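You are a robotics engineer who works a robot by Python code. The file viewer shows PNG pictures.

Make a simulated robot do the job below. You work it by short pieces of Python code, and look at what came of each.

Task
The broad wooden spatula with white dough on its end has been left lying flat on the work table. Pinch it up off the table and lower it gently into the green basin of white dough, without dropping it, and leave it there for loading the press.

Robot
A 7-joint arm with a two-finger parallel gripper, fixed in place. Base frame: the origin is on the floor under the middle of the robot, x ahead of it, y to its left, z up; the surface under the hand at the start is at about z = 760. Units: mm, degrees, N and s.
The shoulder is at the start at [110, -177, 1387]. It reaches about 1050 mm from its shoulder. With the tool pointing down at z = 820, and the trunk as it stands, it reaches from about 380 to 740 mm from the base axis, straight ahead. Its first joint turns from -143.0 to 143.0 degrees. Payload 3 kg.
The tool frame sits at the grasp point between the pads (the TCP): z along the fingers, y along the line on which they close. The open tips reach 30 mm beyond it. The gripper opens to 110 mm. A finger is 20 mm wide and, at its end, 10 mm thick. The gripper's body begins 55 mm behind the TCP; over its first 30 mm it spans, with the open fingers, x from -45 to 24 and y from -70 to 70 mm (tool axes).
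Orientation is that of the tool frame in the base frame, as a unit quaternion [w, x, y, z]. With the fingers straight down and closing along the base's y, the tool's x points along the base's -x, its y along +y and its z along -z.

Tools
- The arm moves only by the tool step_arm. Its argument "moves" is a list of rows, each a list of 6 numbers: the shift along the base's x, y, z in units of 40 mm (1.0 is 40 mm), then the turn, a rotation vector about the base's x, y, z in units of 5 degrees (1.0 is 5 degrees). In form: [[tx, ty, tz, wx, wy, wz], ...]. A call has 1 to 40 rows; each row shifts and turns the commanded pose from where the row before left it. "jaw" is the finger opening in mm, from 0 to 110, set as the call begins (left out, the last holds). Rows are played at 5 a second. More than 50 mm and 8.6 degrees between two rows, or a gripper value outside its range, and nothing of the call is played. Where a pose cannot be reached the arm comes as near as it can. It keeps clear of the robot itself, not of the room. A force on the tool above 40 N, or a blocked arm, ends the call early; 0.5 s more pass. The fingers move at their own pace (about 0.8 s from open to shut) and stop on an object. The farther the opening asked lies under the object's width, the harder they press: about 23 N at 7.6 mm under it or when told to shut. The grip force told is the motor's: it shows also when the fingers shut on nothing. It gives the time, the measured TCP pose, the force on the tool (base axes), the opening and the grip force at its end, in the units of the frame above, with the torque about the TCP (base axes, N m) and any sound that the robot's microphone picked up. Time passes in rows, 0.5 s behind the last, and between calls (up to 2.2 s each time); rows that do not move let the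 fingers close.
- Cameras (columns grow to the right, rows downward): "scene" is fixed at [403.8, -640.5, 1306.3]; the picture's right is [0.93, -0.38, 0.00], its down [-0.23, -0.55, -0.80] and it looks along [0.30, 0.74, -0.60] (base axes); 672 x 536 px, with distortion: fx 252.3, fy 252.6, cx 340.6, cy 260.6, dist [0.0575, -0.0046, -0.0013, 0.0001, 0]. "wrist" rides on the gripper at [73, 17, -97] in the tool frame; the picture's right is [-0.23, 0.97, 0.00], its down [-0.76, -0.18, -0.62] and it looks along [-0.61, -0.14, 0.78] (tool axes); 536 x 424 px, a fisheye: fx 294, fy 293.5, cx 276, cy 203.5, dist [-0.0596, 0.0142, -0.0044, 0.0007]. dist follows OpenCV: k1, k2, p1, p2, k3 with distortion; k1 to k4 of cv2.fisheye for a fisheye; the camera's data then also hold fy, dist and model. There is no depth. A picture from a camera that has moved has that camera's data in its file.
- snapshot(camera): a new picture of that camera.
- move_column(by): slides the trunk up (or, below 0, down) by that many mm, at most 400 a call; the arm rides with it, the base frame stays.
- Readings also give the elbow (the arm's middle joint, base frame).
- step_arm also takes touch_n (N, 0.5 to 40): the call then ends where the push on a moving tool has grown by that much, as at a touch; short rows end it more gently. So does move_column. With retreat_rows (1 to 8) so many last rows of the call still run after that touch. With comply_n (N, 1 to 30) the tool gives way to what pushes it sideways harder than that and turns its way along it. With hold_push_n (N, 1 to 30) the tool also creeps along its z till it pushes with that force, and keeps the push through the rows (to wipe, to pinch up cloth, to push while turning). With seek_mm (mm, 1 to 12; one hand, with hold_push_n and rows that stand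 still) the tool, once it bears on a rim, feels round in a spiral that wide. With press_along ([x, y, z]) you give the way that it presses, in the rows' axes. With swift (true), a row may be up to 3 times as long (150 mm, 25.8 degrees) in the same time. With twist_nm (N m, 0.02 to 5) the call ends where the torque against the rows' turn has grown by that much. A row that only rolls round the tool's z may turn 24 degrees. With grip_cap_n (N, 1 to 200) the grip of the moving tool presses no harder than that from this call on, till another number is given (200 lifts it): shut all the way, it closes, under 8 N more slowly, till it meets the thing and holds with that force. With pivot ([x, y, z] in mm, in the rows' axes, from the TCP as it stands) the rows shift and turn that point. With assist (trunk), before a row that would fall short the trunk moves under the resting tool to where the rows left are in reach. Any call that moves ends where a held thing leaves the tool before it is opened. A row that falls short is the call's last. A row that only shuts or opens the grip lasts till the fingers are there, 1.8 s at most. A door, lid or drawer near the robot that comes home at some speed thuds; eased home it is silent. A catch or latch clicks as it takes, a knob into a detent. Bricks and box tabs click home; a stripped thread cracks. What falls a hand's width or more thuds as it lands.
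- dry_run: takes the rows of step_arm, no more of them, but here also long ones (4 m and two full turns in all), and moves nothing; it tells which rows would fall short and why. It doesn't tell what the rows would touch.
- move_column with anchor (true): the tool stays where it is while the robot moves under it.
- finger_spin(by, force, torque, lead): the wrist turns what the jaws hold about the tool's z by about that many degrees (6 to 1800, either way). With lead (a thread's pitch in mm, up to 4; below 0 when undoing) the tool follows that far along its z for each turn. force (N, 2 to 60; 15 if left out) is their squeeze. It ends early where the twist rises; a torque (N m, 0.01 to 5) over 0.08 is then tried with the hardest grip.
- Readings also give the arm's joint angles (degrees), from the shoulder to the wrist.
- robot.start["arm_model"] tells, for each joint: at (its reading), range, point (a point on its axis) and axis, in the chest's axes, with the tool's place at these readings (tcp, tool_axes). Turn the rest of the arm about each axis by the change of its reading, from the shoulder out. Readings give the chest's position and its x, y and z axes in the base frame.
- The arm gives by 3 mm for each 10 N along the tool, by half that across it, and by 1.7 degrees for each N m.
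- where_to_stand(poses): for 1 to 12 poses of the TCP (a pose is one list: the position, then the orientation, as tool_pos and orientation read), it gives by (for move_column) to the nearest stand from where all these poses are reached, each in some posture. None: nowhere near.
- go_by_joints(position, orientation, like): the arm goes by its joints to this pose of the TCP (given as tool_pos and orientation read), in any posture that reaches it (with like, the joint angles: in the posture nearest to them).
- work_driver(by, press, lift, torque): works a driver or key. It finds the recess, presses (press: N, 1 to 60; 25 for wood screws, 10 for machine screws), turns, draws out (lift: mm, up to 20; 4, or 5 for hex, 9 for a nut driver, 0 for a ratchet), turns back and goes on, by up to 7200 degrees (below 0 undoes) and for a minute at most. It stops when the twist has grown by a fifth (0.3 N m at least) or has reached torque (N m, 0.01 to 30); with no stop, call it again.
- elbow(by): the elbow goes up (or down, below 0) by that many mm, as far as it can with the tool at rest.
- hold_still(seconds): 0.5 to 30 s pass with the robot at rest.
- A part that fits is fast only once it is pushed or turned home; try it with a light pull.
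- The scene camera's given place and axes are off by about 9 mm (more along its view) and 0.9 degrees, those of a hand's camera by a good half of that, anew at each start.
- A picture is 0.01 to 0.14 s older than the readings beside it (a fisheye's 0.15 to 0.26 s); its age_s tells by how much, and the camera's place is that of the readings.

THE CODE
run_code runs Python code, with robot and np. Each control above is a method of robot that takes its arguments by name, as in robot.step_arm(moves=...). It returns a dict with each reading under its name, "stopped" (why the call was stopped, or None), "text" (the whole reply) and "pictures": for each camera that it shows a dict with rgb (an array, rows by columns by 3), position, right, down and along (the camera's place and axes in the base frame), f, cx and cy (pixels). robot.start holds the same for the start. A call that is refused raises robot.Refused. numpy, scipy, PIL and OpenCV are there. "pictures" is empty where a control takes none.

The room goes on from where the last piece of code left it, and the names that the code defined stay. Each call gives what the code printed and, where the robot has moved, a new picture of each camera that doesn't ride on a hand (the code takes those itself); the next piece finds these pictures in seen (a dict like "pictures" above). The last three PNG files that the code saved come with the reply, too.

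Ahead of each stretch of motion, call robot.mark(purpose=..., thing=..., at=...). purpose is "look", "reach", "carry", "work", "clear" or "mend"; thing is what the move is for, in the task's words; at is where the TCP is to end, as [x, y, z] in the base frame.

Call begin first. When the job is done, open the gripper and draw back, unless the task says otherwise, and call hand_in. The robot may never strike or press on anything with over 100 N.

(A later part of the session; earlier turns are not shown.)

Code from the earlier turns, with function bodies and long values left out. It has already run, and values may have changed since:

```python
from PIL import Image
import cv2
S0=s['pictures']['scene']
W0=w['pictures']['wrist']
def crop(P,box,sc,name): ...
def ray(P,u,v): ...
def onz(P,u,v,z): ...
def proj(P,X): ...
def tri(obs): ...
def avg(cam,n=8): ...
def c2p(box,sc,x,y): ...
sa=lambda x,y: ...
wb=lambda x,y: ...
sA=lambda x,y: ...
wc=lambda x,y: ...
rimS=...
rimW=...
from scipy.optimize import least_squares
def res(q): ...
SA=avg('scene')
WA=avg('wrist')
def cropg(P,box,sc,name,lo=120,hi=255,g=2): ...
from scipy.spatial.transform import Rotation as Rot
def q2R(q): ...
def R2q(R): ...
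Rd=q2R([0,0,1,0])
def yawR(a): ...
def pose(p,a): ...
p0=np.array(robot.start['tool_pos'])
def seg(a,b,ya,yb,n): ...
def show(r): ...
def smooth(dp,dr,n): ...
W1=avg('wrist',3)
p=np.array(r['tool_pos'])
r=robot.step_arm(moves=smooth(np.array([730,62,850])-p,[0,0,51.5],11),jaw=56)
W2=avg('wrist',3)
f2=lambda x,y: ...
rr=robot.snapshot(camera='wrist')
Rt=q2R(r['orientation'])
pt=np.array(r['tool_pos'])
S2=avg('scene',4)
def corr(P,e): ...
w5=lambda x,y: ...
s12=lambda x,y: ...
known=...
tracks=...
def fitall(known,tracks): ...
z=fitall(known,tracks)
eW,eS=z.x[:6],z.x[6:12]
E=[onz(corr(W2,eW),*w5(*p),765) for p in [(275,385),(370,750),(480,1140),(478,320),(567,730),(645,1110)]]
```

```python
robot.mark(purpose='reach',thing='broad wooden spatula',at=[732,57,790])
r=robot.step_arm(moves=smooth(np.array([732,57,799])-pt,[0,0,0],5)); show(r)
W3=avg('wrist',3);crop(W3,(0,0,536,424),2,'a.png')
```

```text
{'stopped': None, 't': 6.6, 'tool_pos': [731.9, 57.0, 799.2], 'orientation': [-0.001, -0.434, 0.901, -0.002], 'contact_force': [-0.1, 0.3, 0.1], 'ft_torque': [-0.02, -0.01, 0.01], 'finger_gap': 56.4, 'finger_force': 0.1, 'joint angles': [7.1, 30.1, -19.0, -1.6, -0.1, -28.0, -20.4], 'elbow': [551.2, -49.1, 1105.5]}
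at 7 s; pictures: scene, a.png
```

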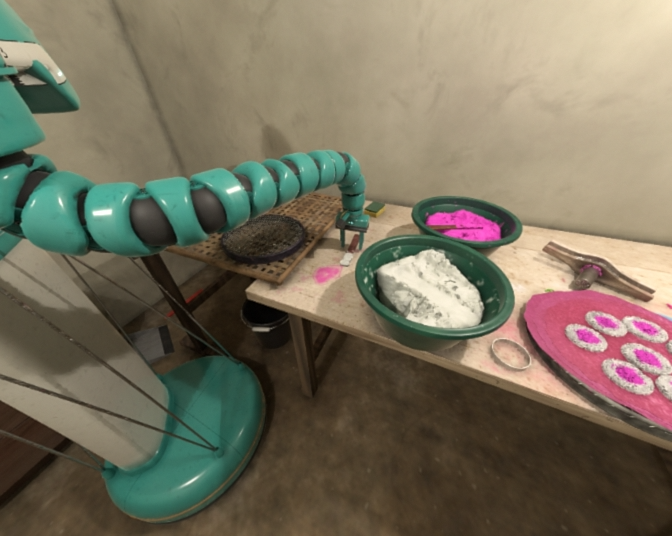

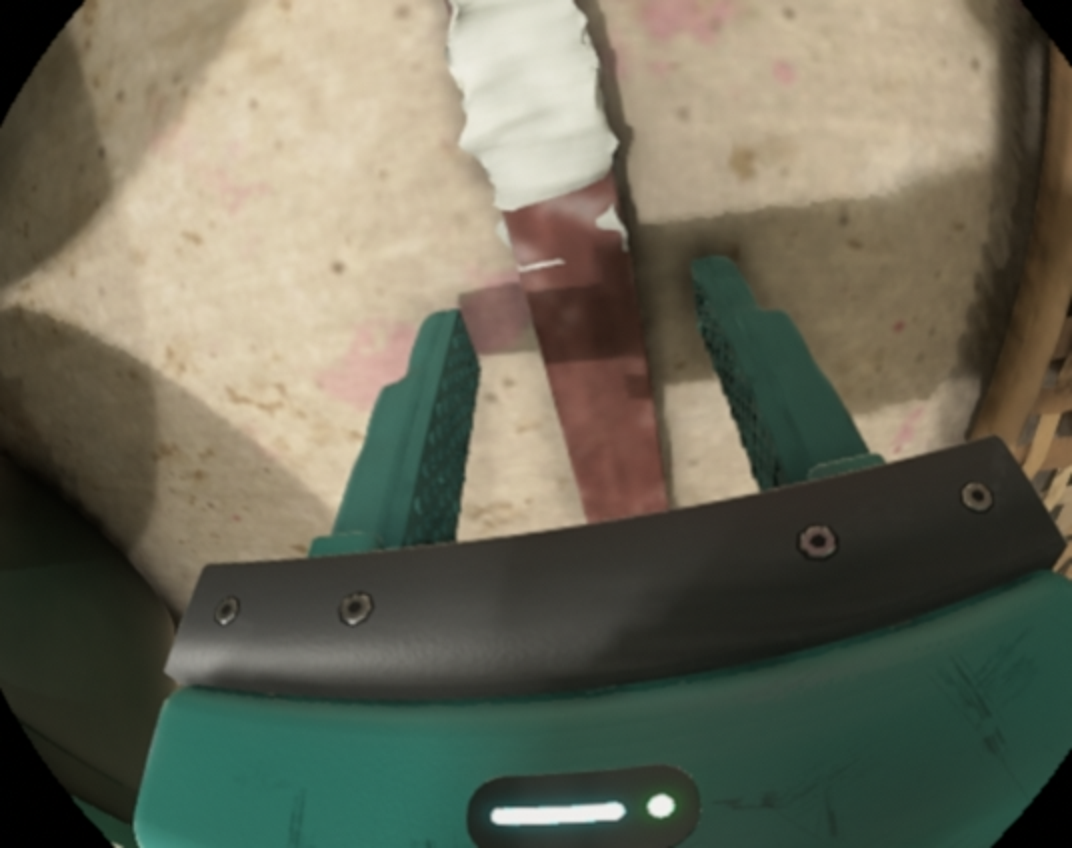

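```python
r=robot.step_arm(moves=[[0,0,-.075,0,0,0]]*2+[[0,0,-.03,0,0,0]]*7,touch_n=2.0); show(r); print(r['text'])
W4=avg('wrist',3);crop(W4,(0,0,536,424),2,'a.png')
```

```text
{'stopped': "stopped in row 7: the force on the tool changed by as much as was asked; the commanded pose now lies on the row's line, as far along as the tool got", 't': 8.5, 'tool_pos': [730.2, 55.9, 790.2], 'orientation': [-0.002, -0.434, 0.901, -0.002], 'contact_force': [0.3, 0.3, 0.3], 'ft_torque': [-0.02, -0.02, 0.02], 'finger_gap': 56.4, 'finger_force': 0.1, 'joint angles': [6.5, 29.8, -18.6, -1.7, -0.6, -27.6, -20.7], 'elbow': [551.6, -50.7, 1097.3]}
t: 8.5
tool_pos: [730.2, 55.9, 790.2]
orientation: [-0.002, -0.434, 0.901, -0.002]
contact_force: [0.3, 0.3, 0.3]
ft_torque: [-0.02, -0.02, 0.02]
finger_gap: 56.4
finger_force: 0.1
joint angles: [6.5, 29.8, -18.6, -1.7, -0.6, -27.6, -20.7]
elbow: [551.6, -50.7, 1097.3]
joints allow a turn about the tool's z of: [210.0, -150.0]
trunk travel left (down, up): [-594.0, 296.0]
chest position: [2.6, 0.1, 1202.7]
chest axes: [[1.0, 0.0001, -0.0024], [0.0, 1.0, 0.0008], [0.0024, -0.0008, 1.0]]
stopped in row 7: the force on the tool changed by as much as was asked; the commanded pose now lies on the row's line, as far along as the tool got
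at 8 s; pictures: scene, a.png
```

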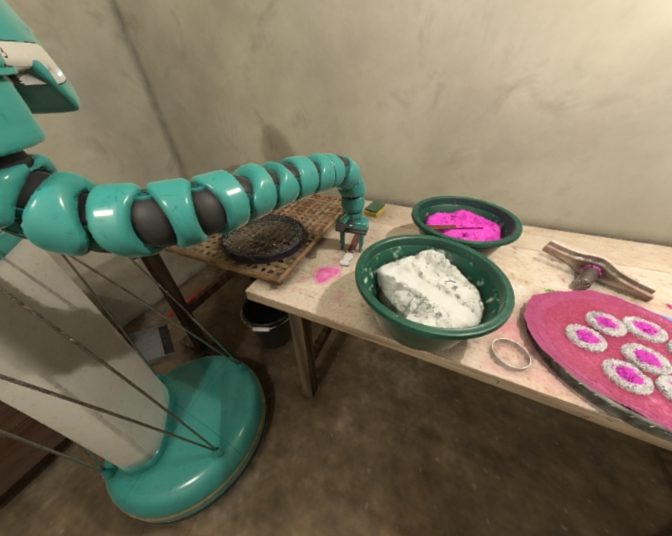

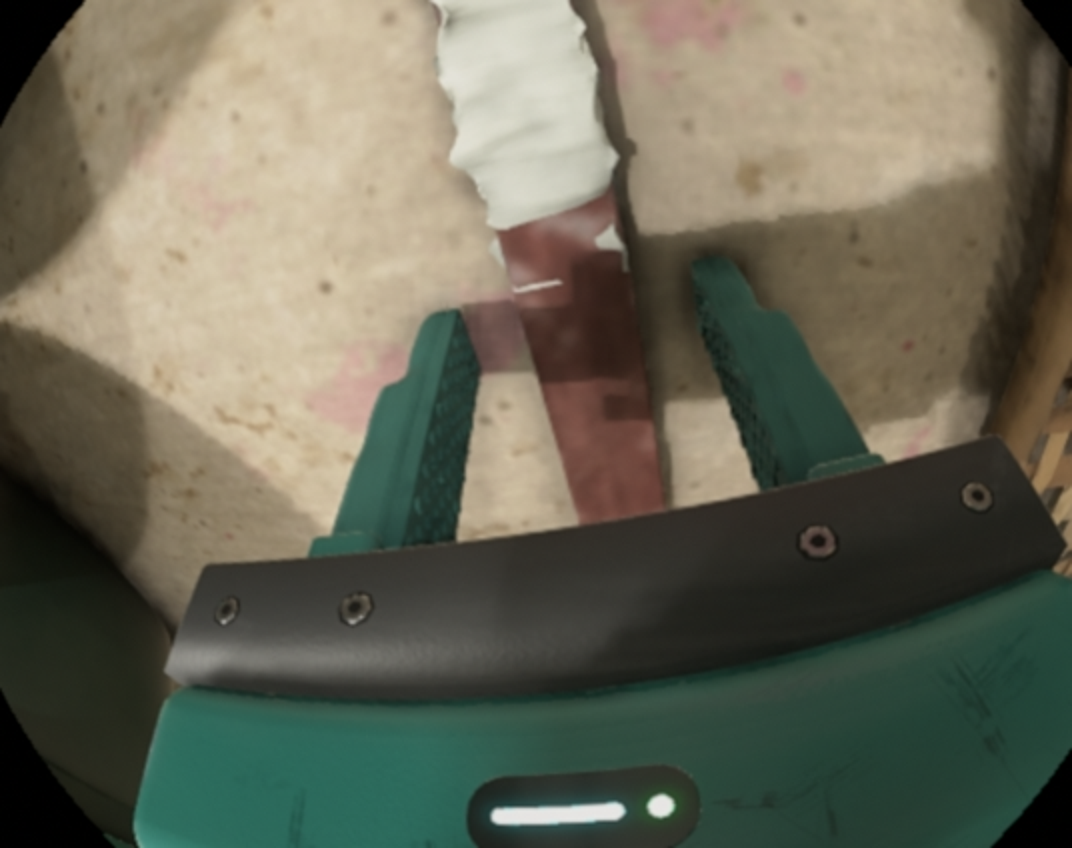

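```python
r=robot.step_arm(moves=[[0,0,0.01,0,0,0]]+[[0]*6]*4,jaw=15); show(r)
W5=avg('wrist',3);crop(W5,(0,0,536,424),2,'a.png')
pg=np.array(r['tool_pos'])
```

```text
{'stopped': None, 't': 10.0, 'tool_pos': [730.9, 56.0, 789.8], 'orientation': [-0.003, -0.434, 0.901, 0.001], 'contact_force': [0.8, -0.2, 0.8], 'ft_torque': [0.03, 0.05, 0.0], 'finger_gap': 26.7, 'finger_force': 22.6, 'joint angles': [6.1, 29.7, -18.3, -1.5, -0.7, -27.8, -20.9], 'elbow': [549.8, -44.3, 1097.9]}
at 10 s; pictures: scene, a.png
```

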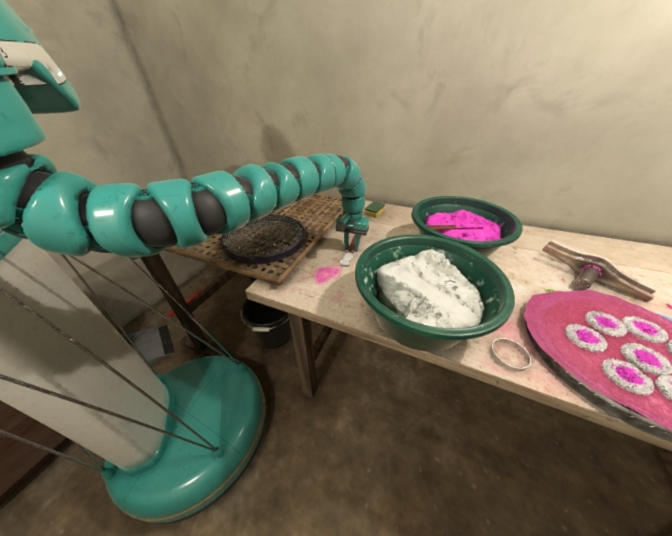

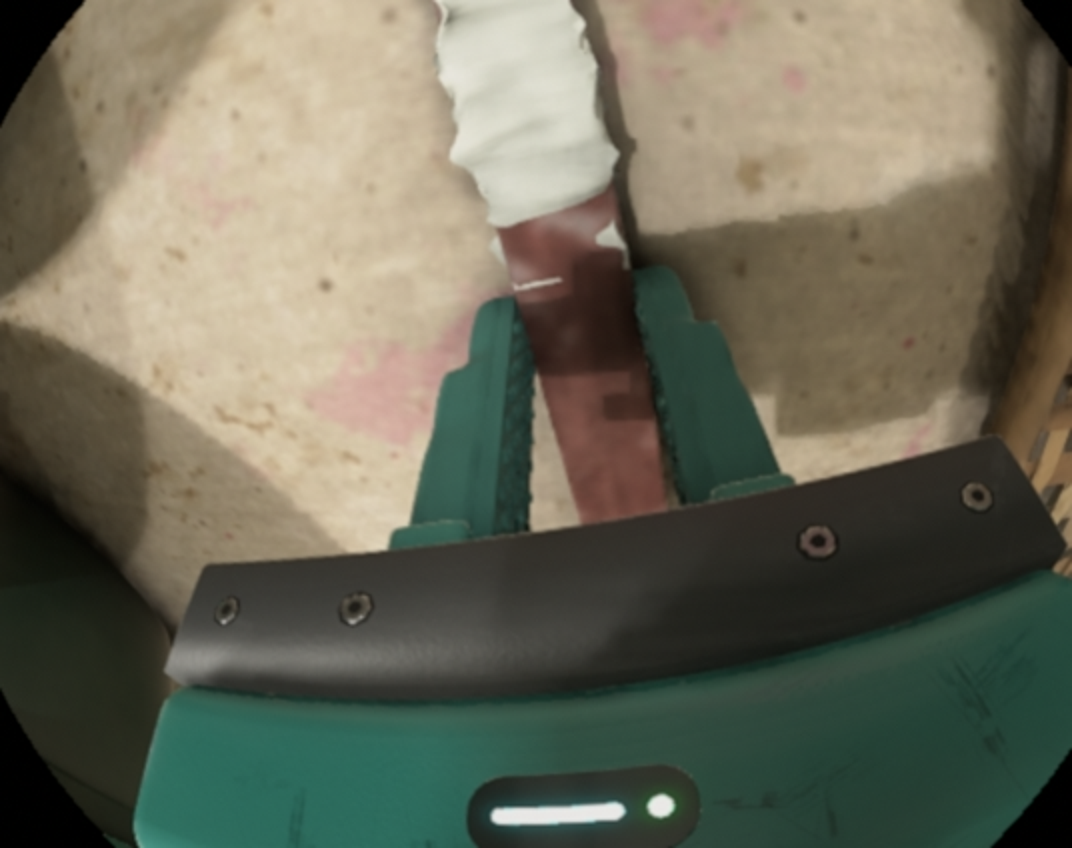

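```python
Sc=corr(S0,eS);W0c=corr(W0,eW)
def res(q): return [np.hypot(*(onz(P,*p,q[2])[:2]-q[:2]))-q[3] for P,L in((Sc,rimS),(W0c,rimW)) for p in L]
rim=least_squares(res,[750,-250,900,180]);print(rim.x,np.array(rim.fun))
for p in [(520,450),(600,500),(700,570),(800,640),(880,700),(700,380),(850,520),(930,620)]: print(p,onz(Sc,*sA(*p),848))
robot.mark(purpose='carry',thing='broad wooden spatula',at=[795,-285,880])
r=robot.step_arm(moves=smooth([0,0,110],[0,0,0],8)); show(r)
W6=avg('wrist',3);crop(W6,(0,0,536,424),2,'a.png')
S6=avg('scene',3);crop(S6,(300,150,420,280),8,'b.png')
```

```text
[ 777.6 -295.4  905.   183. ] [-2.2 -1.4 -0.3 -0.9  0.1  2.6  2.3 -0.7 -5.5 -5.  -4.4 -2.2  0.5  2.5
  3.8  3.3  1.3  0.  -2.7 -4.2 -2.7 -2.9 -0.2  1.5  3.   2.1  1.   0.5
 -3.6  1.2  7.4  5.2  0.6]
(520, 450) [ 750.  -193.4  848. ]
(600, 500) [ 767.6 -246.3  848. ]
(700, 570) [ 783.9 -310.1  848. ]
(800, 640) [ 798.1 -366.   848. ]
(880, 700) [ 806.5 -407.8  848. ]
(700, 380) [ 887.1 -176.5  848. ]
(850, 520) [ 880.8 -308.6  848. ]
(930, 620) [ 864.9 -378.5  848. ]
{'stopped': None, 't': 11.9, 'tool_pos': [729.5, 56.4, 902.1], 'orientation': [0.0, -0.434, 0.901, 0.0], 'contact_force': [-0.2, 0.6, 0.1], 'ft_torque': [-0.04, 0.01, -0.01], 'finger_gap': 26.7, 'finger_force': 23.1, 'joint angles': [13.4, 32.6, -23.0, 0.4, 5.6, -32.4, -18.4], 'elbow': [545.2, -62.0, 1163.1]}
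at 12 s; pictures: scene, a.png, b.png
```

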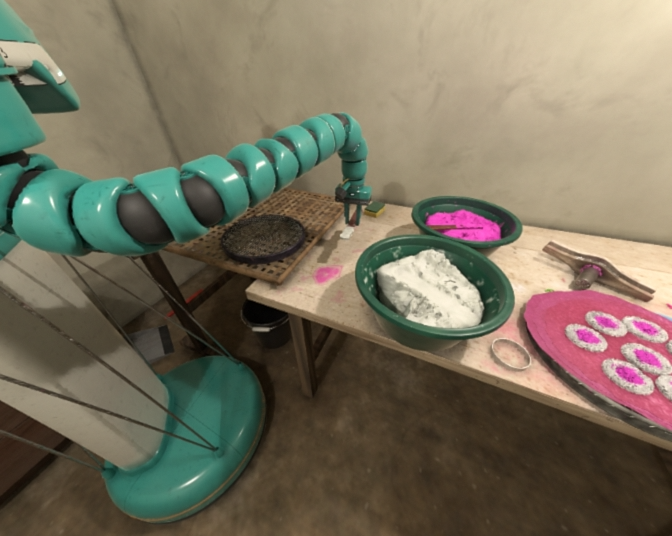

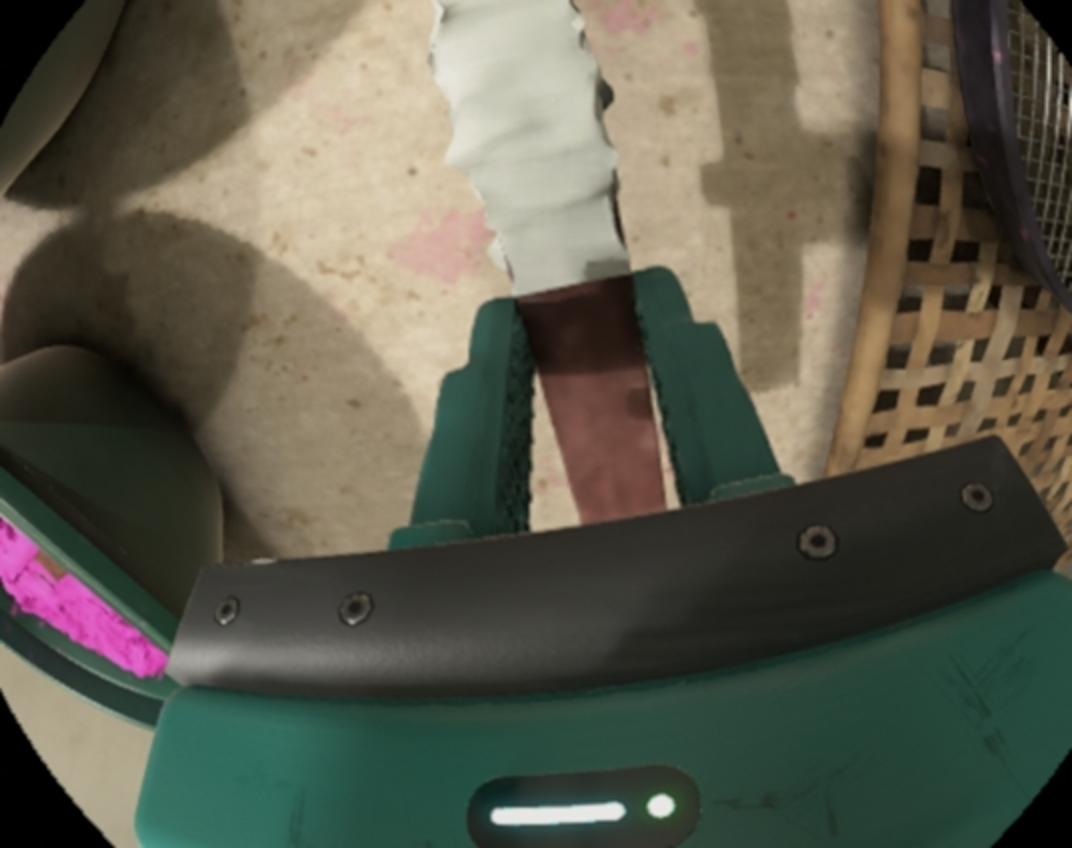

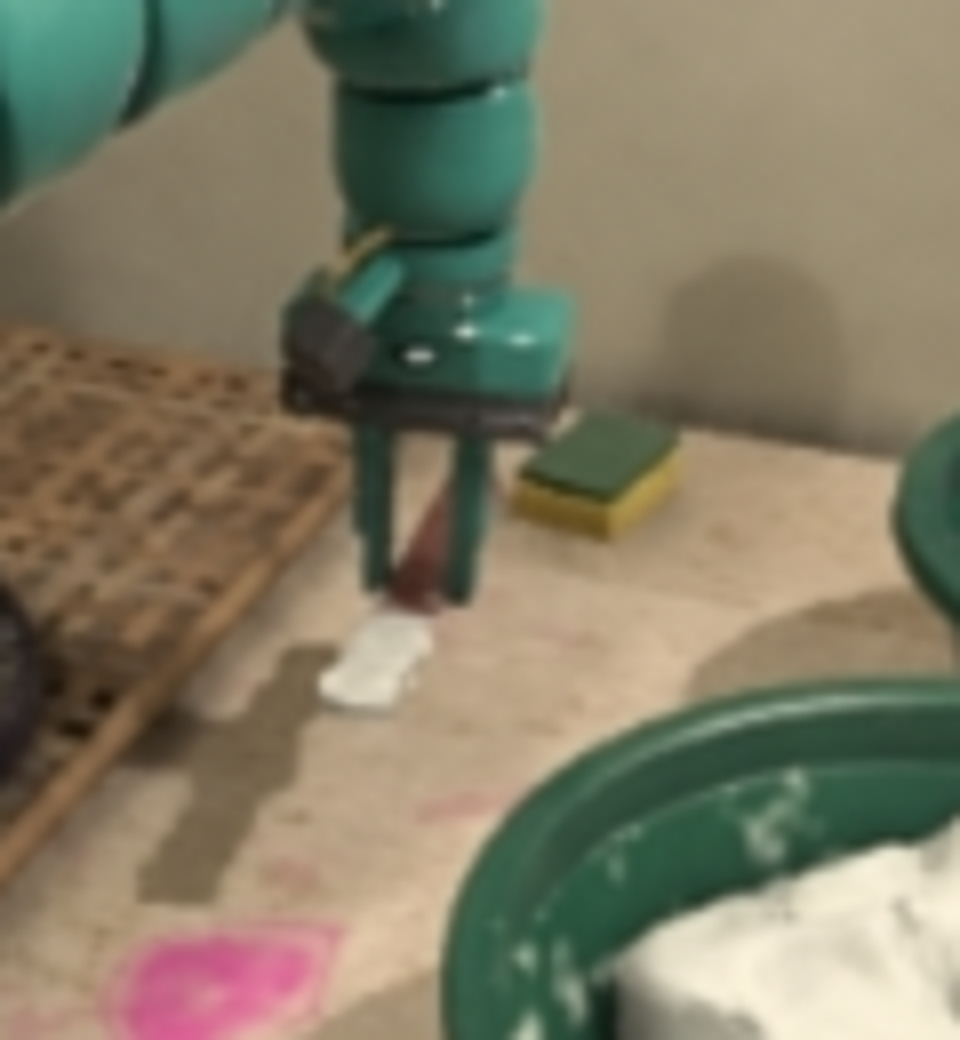

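```python
def bez(P,n,dyaw):
    t=np.linspace(0,1,n+1); s=3*t**2-2*t**3; P=np.array(P,float)
    B=((1-s)**3)[:,None]*P[0]+(3*s*(1-s)**2)[:,None]*P[1]+(3*s*s*(1-s))[:,None]*P[2]+(s**3)[:,None]*P[3]
    return [[*map(float,d/40),0,0,float(k*dyaw/5)] for d,k in zip(np.diff(B,axis=0),np.diff(s))],B
p=np.array(r['tool_pos'])
rows,B=bez([p,[732,45,1005],[765,-130,995],[780,-255,980]],17,53.5)
print(B)
d=robot.dry_run(moves=rows);print(d['text'])
if 'every row' in d['text']:
    r=robot.step_arm(moves=rows); show(r)
    W7=avg('wrist',6);crop(W7,(0,0,536,424),2,'a.png')
    cropg(W7,(0,0,536,300),2.5,'c.png',60,250,2.5)
    S7=avg('scene',3);crop(S7,(340,170,530,360),5,'b.png')
```

```text
[[ 729.5   56.4  902.1]
 [ 729.6   56.   905.1]
 [ 729.9   54.4  913.4]
 [ 730.7   50.4  925.3]
 [ 732.2   42.6  939. ]
 [ 734.6   29.8  952.7]
 [ 738.    11.5  965.2]
 [ 742.3  -12.3  975.3]
 [ 747.3  -41.   982.7]
 [ 752.9  -73.1  987.2]
 [ 758.5 -106.9  989.1]
 [ 763.9 -140.6  989.1]
 [ 768.7 -172.2  987.8]
 [ 772.8 -200.1  985.7]
 [ 776.  -223.2  983.5]
 [ 778.2 -240.4  981.7]
 [ 779.5 -251.2  980.4]
 [ 780.  -255.   980. ]]
every row is in reach
{'stopped': None, 't': 15.8, 'tool_pos': [780.3, -255.8, 978.5], 'orientation': [-0.001, 0.793, -0.609, -0.002], 'contact_force': [0.2, -0.1, -0.4], 'ft_torque': [0.03, 0.03, 0.03], 'finger_gap': 26.7, 'finger_force': 22.8, 'joint angles': [32.7, 34.1, -17.3, 2.0, 7.3, -36.0, -101.4], 'elbow': [562.5, -265.7, 1209.7]}
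at 16 s; pictures: scene, a.png, c.png, b.png
```

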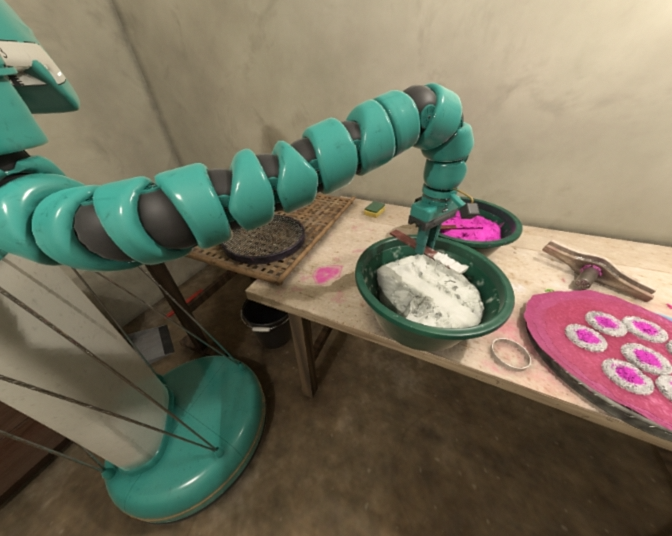

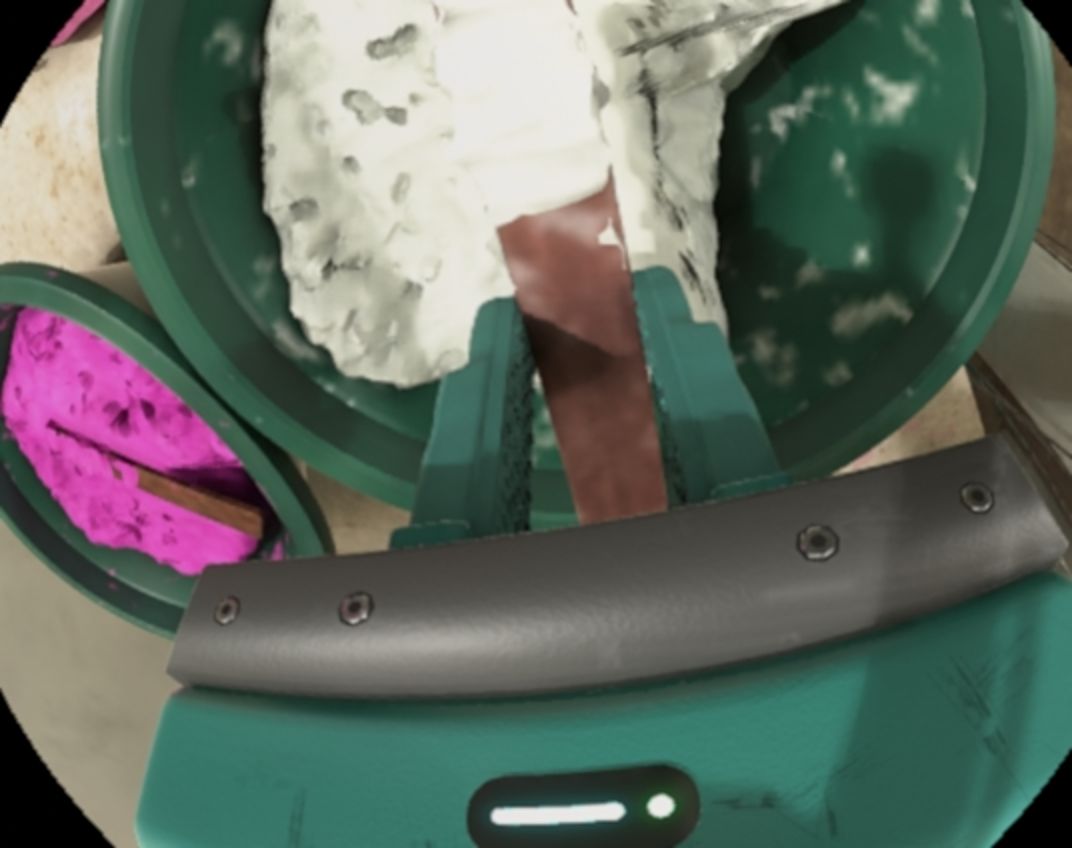

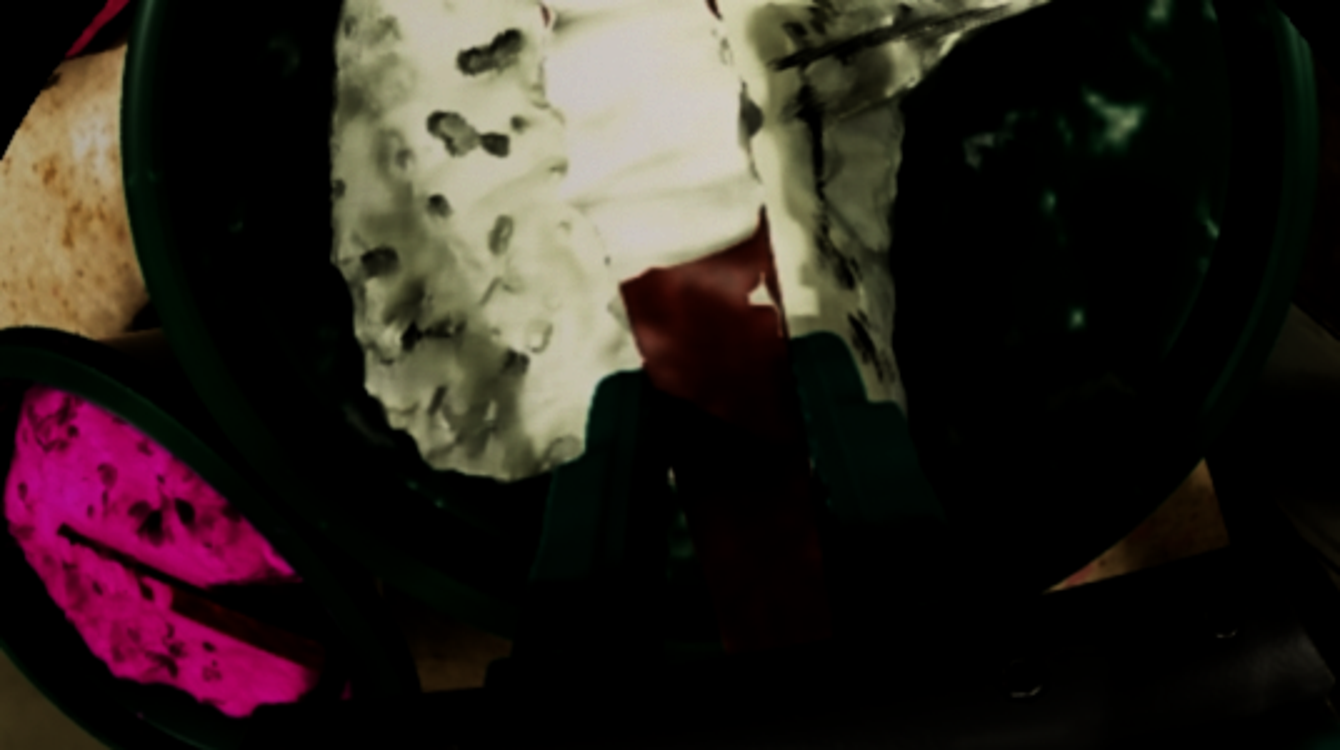

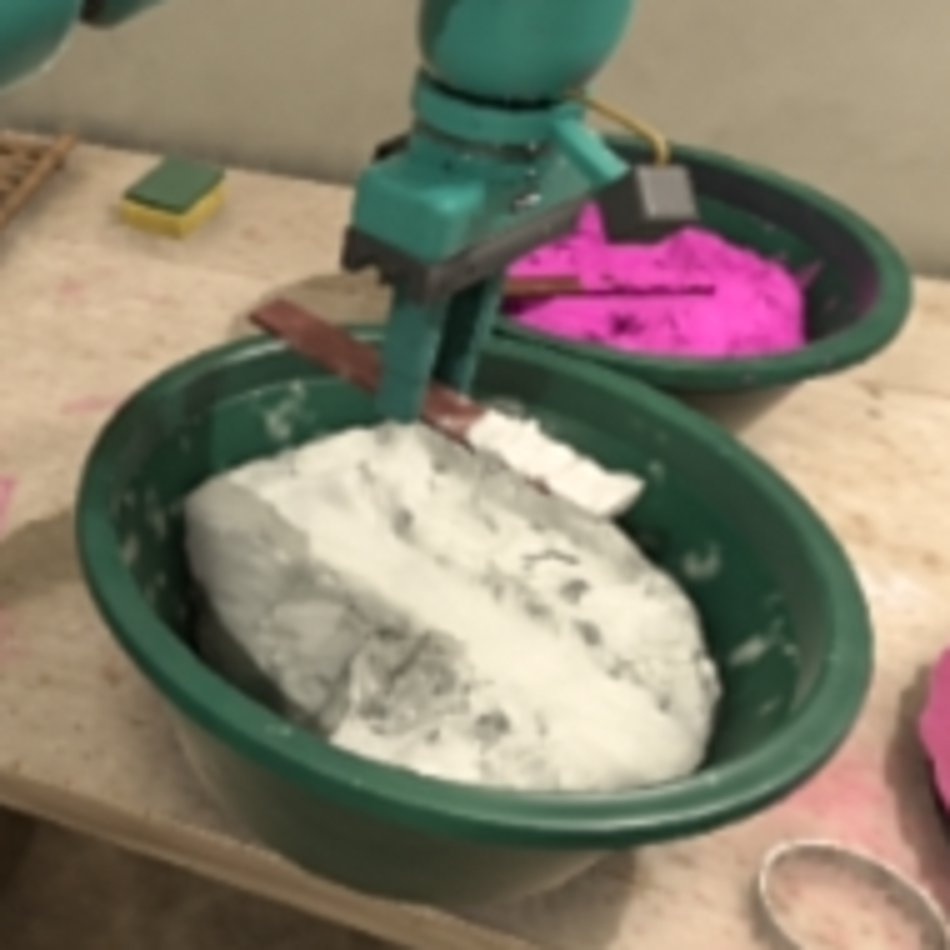

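```python
s9=lambda x,y:c2p((365,240),9,x,y); w9=lambda x,y:c2p((40,130),9,x,y); w25=lambda x,y:c2p((0,0),2.5,x,y)
W7c=corr(W7,eW)
F={'A':((500,310),(808,690),None),'B':((810,432),(642,908),(490,52)),'C':((835,508),(535,868),None),'D':((785,375),(745,932),(450,132)),'D2':((728,380),(740,878),(495,143)),
'E':((740,318),None,(438,206)),'F':((655,310),None,(502,235)),'G':((765,245),None,(378,262)),'crack':((545,520),(460,612),(775,68)),'cr2':((478,503),(505,570),(812,110)),'H':((660,675),(275,622),None),'I':((255,345),(685,385),(862,335)),'J':((430,215),(870,585),None),'K':((572,378),(680,720),None),'L':((668,428),(600,790),None),'M':((750,675),(312,700),None)}
for k,(a,b,c) in F.items():
    o=[(Sc,*s9(*a))]
    if b:o.append((W0c,*w9(*b)))
    if c:o.append((W7c,*w25(*c)))
    print(k,*tri(o), tri(o[1:]) if len(o)==3 else '')
def ortho(P,z,x0=590,x1=970,y0=-490,y1=-100,s=1.6):
    xs=np.arange(x0,x1,1/s);ys=np.arange(y1,y0,-1/s);X,Y=np.meshgrid(xs,ys)
    uv=proj(P,np.stack([X.ravel(),Y.ravel(),np.full(X.size,z)],1)).reshape(*X.shape,2).astype('float32')
    a=(np.clip((np.asarray(P['rgb'],float))/250,0,1)**2*255).astype('uint8')
    im=cv2.remap(a,uv[...,0],uv[...,1],cv2.INTER_CUBIC)
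    for x in range(600,x1,50):
        for y in range(-450,y1,50): cv2.circle(im,(int((x-x0)*s),int((y1-y)*s)),3 if (x,y)!=(800,-300) else 5,(255,0,0),-1)
    return im
Image.fromarray(np.hstack([ortho(corr(SA,eS),850),ortho(corr(WA,eW),850),ortho(W7c,850)])).save('a.png')
```

```text
A [ 806.  -239.5  849.8] [0.4, 0.4] 
B [ 849.8 -320.7  854.5] [1.2, 1.1, 1.9] (array([ 849.4, -320.5,  854. ]), [1.4, 1.4])
C [ 835.4 -346.7  853.5] [1.4, 1.4] 
D [ 863.6 -296.4  852.3] [0.9, 1.0, 1.5] (array([ 862.8, -295.7,  853.1]), [1.1, 1.1])
D2 [ 849.8 -290.2  849.4] [0.2, 1.3, 1.3] (array([ 849.7, -290.1,  849.6]), [1.3, 1.3])
E [ 867.7 -272.2  853.5] [0.6, 0.6] 
F [ 846.6 -260.5  853.8] [0.1, 0.1] 
G [ 885.3 -258.4  866.2] [0.3, 0.3] 
crack [ 763.8 -317.4  850.9] [1.3, 1.8, 2.4] (array([ 763.7, -316.3,  853. ]), [1.7, 1.7])
cr2 [ 754.7 -302.4  847.4] [2.0, 3.5, 2.1] (array([ 755.1, -301.5,  850.2]), [2.5, 2.5])
H [ 751.5 -377.3  854.1] [1.5, 1.5] 
I [ 728.3 -226.1  850.2] [0.7, 0.6, 0.5] (array([ 728.6, -226.4,  850.1]), [0.4, 0.4])
J [ 790.2 -207.1  860.8] [10.8, 10.8] 
K [ 804.3 -275.5  852.5] [0.6, 0.6] 
L [ 813.8 -305.9  856.6] [0.3, 0.3] 
M [ 775.  -384.3  852. ] [1.1, 1.1]
at 16 s; pictures: a.png
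```

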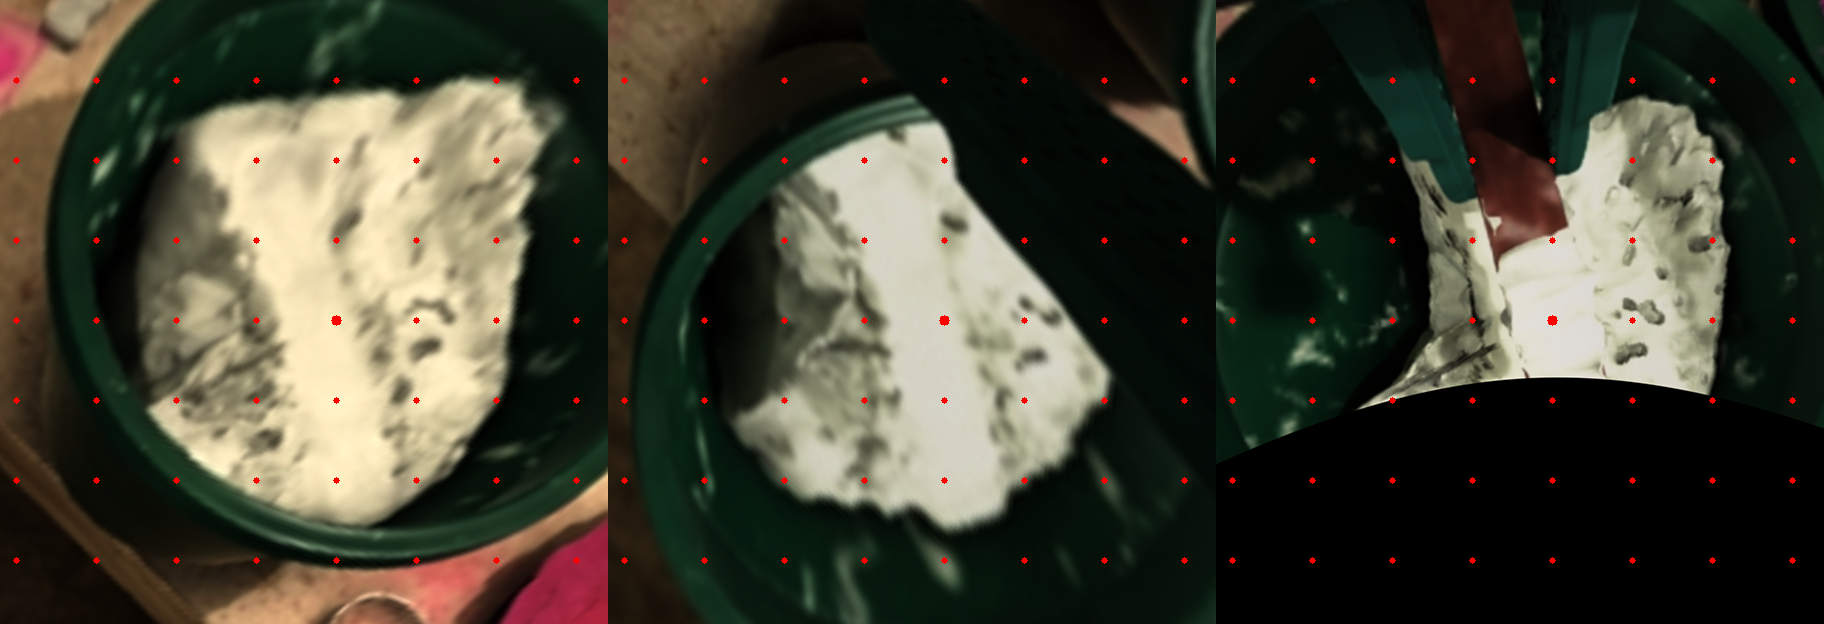

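```python
robot.mark(purpose='carry',thing='broad wooden spatula',at=[792,-300,883])
p=np.array(r['tool_pos'])
rows,B=bez([p,[787,-283,968],[792,-300,945],[792,-300,902]],9,-1)
r=robot.step_arm(moves=rows); show(r)
W8=avg('wrist',4);crop(W8,(0,0,536,424),2,'a.png')
S8=avg('scene',3);crop(S8,(340,170,530,360),5,'b.png')
```

```text
{'stopped': None, 't': 19.0, 'tool_pos': [791.3, -298.5, 900.6], 'orientation': [-0.001, 0.786, -0.618, -0.002], 'contact_force': [0.7, 0.4, 0.1], 'ft_torque': [0.02, 0.0, 0.02], 'finger_gap': 26.7, 'finger_force': 23.2, 'joint angles': [26.5, 32.4, -11.2, 0.1, 2.8, -32.3, -107.7], 'elbow': [572.2, -283.3, 1166.7]}
at 19 s; pictures: scene, a.png, b.png
```

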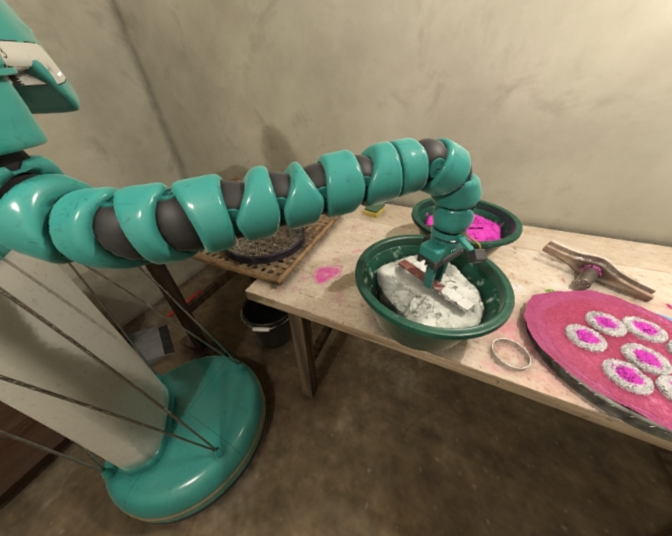

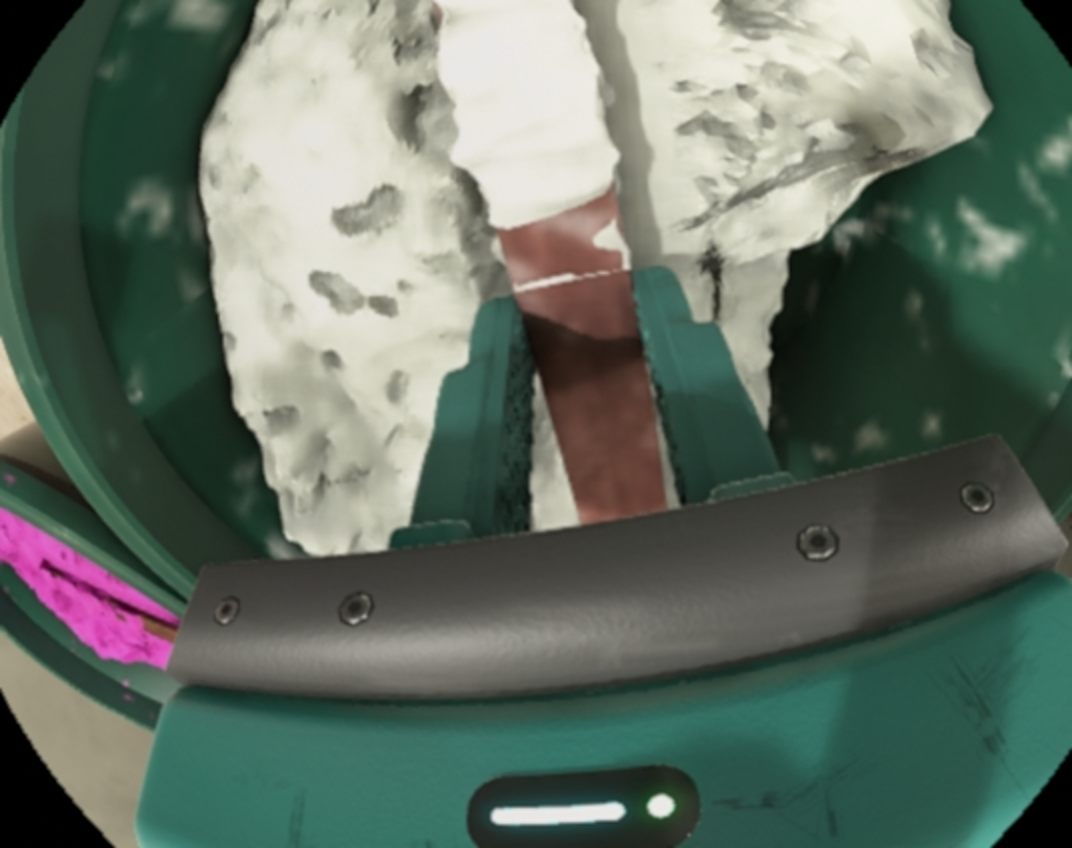

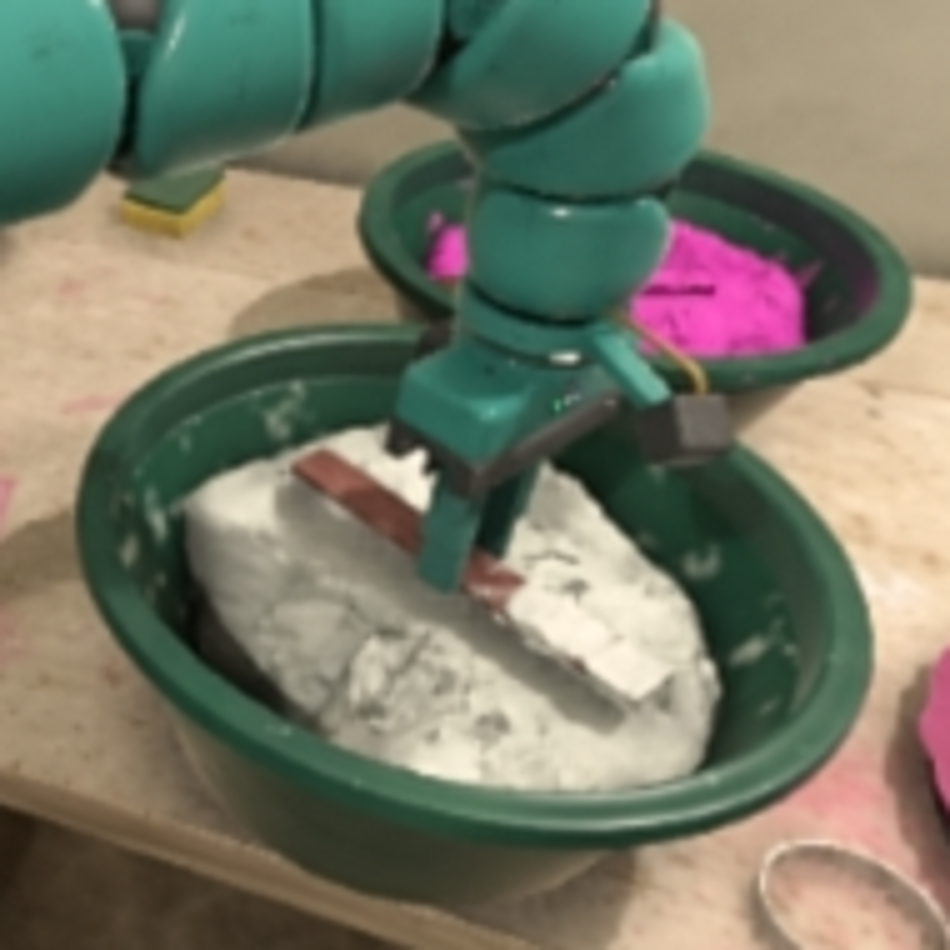

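```python
r=robot.step_arm(moves=[[-.01,0,-.075,0,0,0]]*3+[[0,0,-.04,0,0,0]]*11,touch_n=2.0); show(r)
W9=avg('wrist',4);crop(W9,(0,0,536,424),2,'a.png')
S9=avg('scene',3);crop(S9,(365,230,505,345),8,'b.png')
```

```text
{'stopped': "stopped in row 8: the force on the tool changed by as much as was asked; the commanded pose now lies on the row's line, as far along as the tool got", 't': 21.1, 'tool_pos': [791.2, -300.6, 887.5], 'orientation': [-0.001, 0.786, -0.618, -0.001], 'contact_force': [-0.4, 0.9, 1.0], 'ft_torque': [0.01, -0.04, 0.01], 'finger_gap': 26.7, 'finger_force': 23.1, 'joint angles': [26.6, 32.0, -11.2, 0.0, 2.3, -31.8, -107.8], 'elbow': [573.6, -281.8, 1157.4]}
at 21 s; pictures: scene, a.png, b.png
```

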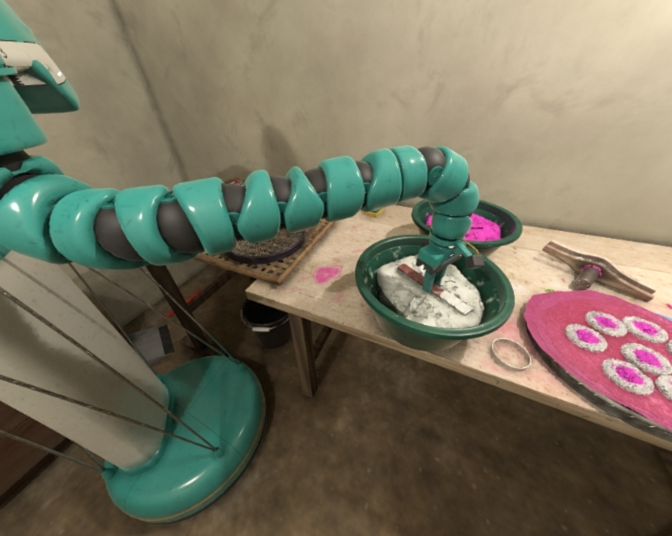

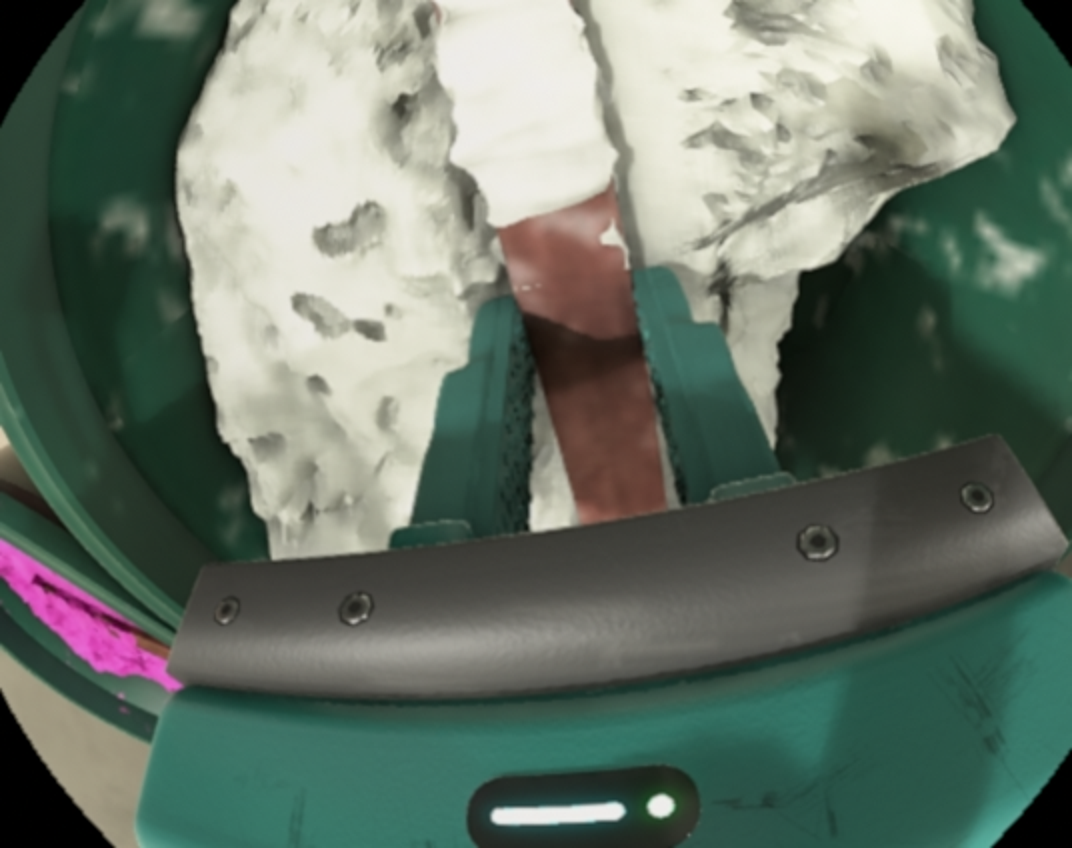

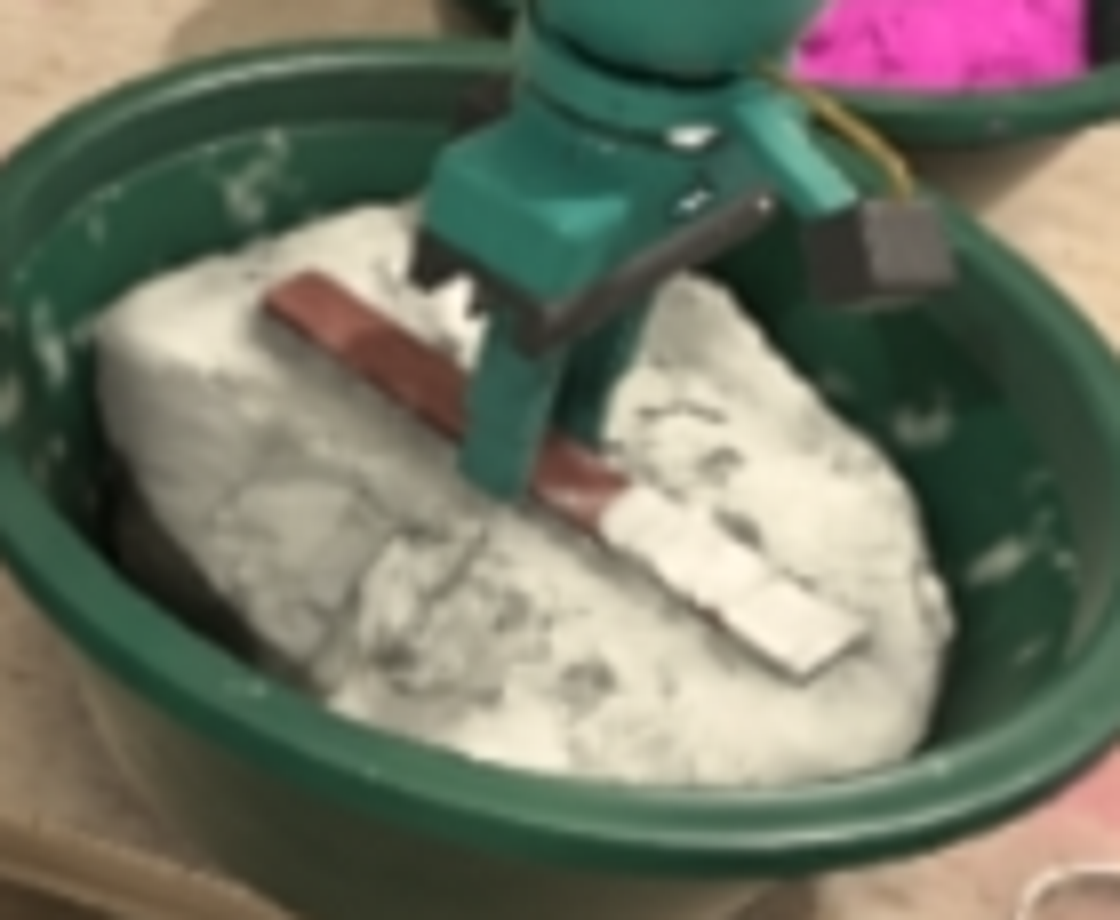

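```python
from scipy.ndimage import gaussian_filter as gf
cams=[corr(P,eW) for P in (W7,W8,W9)]
x0,x1,y0,y1,s=735,875,-390,-260,3
xs=np.arange(x0,x1,1/s);ys=np.arange(y1,y0,-1/s);X,Y=np.meshgrid(xs,ys)
zs=np.arange(835,872,.5);sc=[]
def samp(P,z):
    uv=proj(P,np.stack([X.ravel(),Y.ravel(),np.full(X.size,z)],1)).reshape(*X.shape,2).astype('float32')
    return cv2.remap(np.asarray(P['rgb'],'float32').mean(2),uv[...,0],uv[...,1],cv2.INTER_CUBIC)
def ncc(a,b,w=9):
    ma,mb=gf(a,w),gf(b,w);return (gf(a*b,w)-ma*mb)/np.sqrt((gf(a*a,w)-ma*ma+1)*(gf(b*b,w)-mb*mb+1))
for zz in zs:
    I=[samp(P,zz).astype(float) for P in cams];I=[gf(i,1.5)-gf(i,12) for i in I];sc.append(ncc(I[0],I[1])+ncc(I[0],I[2])+ncc(I[1],I[2]))
sc=np.array(sc);H=zs[sc.argmax(0)];Q=sc.max(0)/3
print('     '+' '.join(f'{x:4d}' for x in range(745,870,6)))
for y in range(-270,-345,-6):
    j=int((y1-y)*s);print(y,' '.join((f'{H[j,(x-x0)*s]:4.0f}' if Q[j,(x-x0)*s]>.7 else '   .') for x in range(745,870,6)))
Image.fromarray(np.clip(np.hstack([samp(P,853) for P in cams]),0,255).astype('uint8')).save('a.png')
Image.fromarray(np.hstack([np.asarray(P['rgb'])[0:200,200:380] for P in (W5,W8,W9)])).resize((1620,600),Image.BICUBIC).save('b.png')
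Image.fromarray(np.hstack([np.asarray(P['rgb'])[255:325,390:485] for P in (S8,S9)])).resize((1710,630),Image.BICUBIC).save('c.png')
```

```text
745  751  757  763  769  775  781  787  793  799  805  811  817  823  829  835  841  847  853  859  865
-270    .    .    .    .    .    .    .    .    .    .    .    .    .    .    .    .    .  846  847  848  848
-276    .    .    .    .    .    .    .    .    .    .    .    .    .    .    .    .  848  848  847  848  848
-282    .    .    .    .    .    .    .    .    .    .    .    .    .    .    .    .  848  848  848  848  848
-288    .    .    .    .    .    .    .    .    .    .    .    .    .    .    .    .  849  848  848  848  848
-294  840  839    .    .    .    .    .    .    .    .    .    .    .    .    .  850  850  850  849    .  848
-300  838  840  842    .    .    .    .    .    .    .    .    .    .    .    .  851  850  850  850  850  848
-306    .  845  848    .    .    .    .    .    .    .    .    .    .    .    .    .    .  852  850  850  850
-312    .  847  848  850    .    .    .    .    .    .    .    .    .    .    .    .    .  852  851  850  850
-318  842  846  849  850    .    .    .    .    .    .    .    .    .    .    .    .  851  850  850  850  851
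-324  841  844  847  850    .    .    .    .    .    .    .    .    .    .    .  852  849  848  850  850  850
-330  842    .  846  848    .    .    .    .    .    .    .    .    .    .    .    .  850  848    .    .    .
-336    .    .  835  836    .    .    .    .    .    .    .    .    .    .    .    .    .    .    .    .    .
-342    .    .    .    .    .    .    .    .    .    .    .    .    .    .    .    .    .    .    .    .    .
at 21 s; pictures: a.png, b.png, c.png
```

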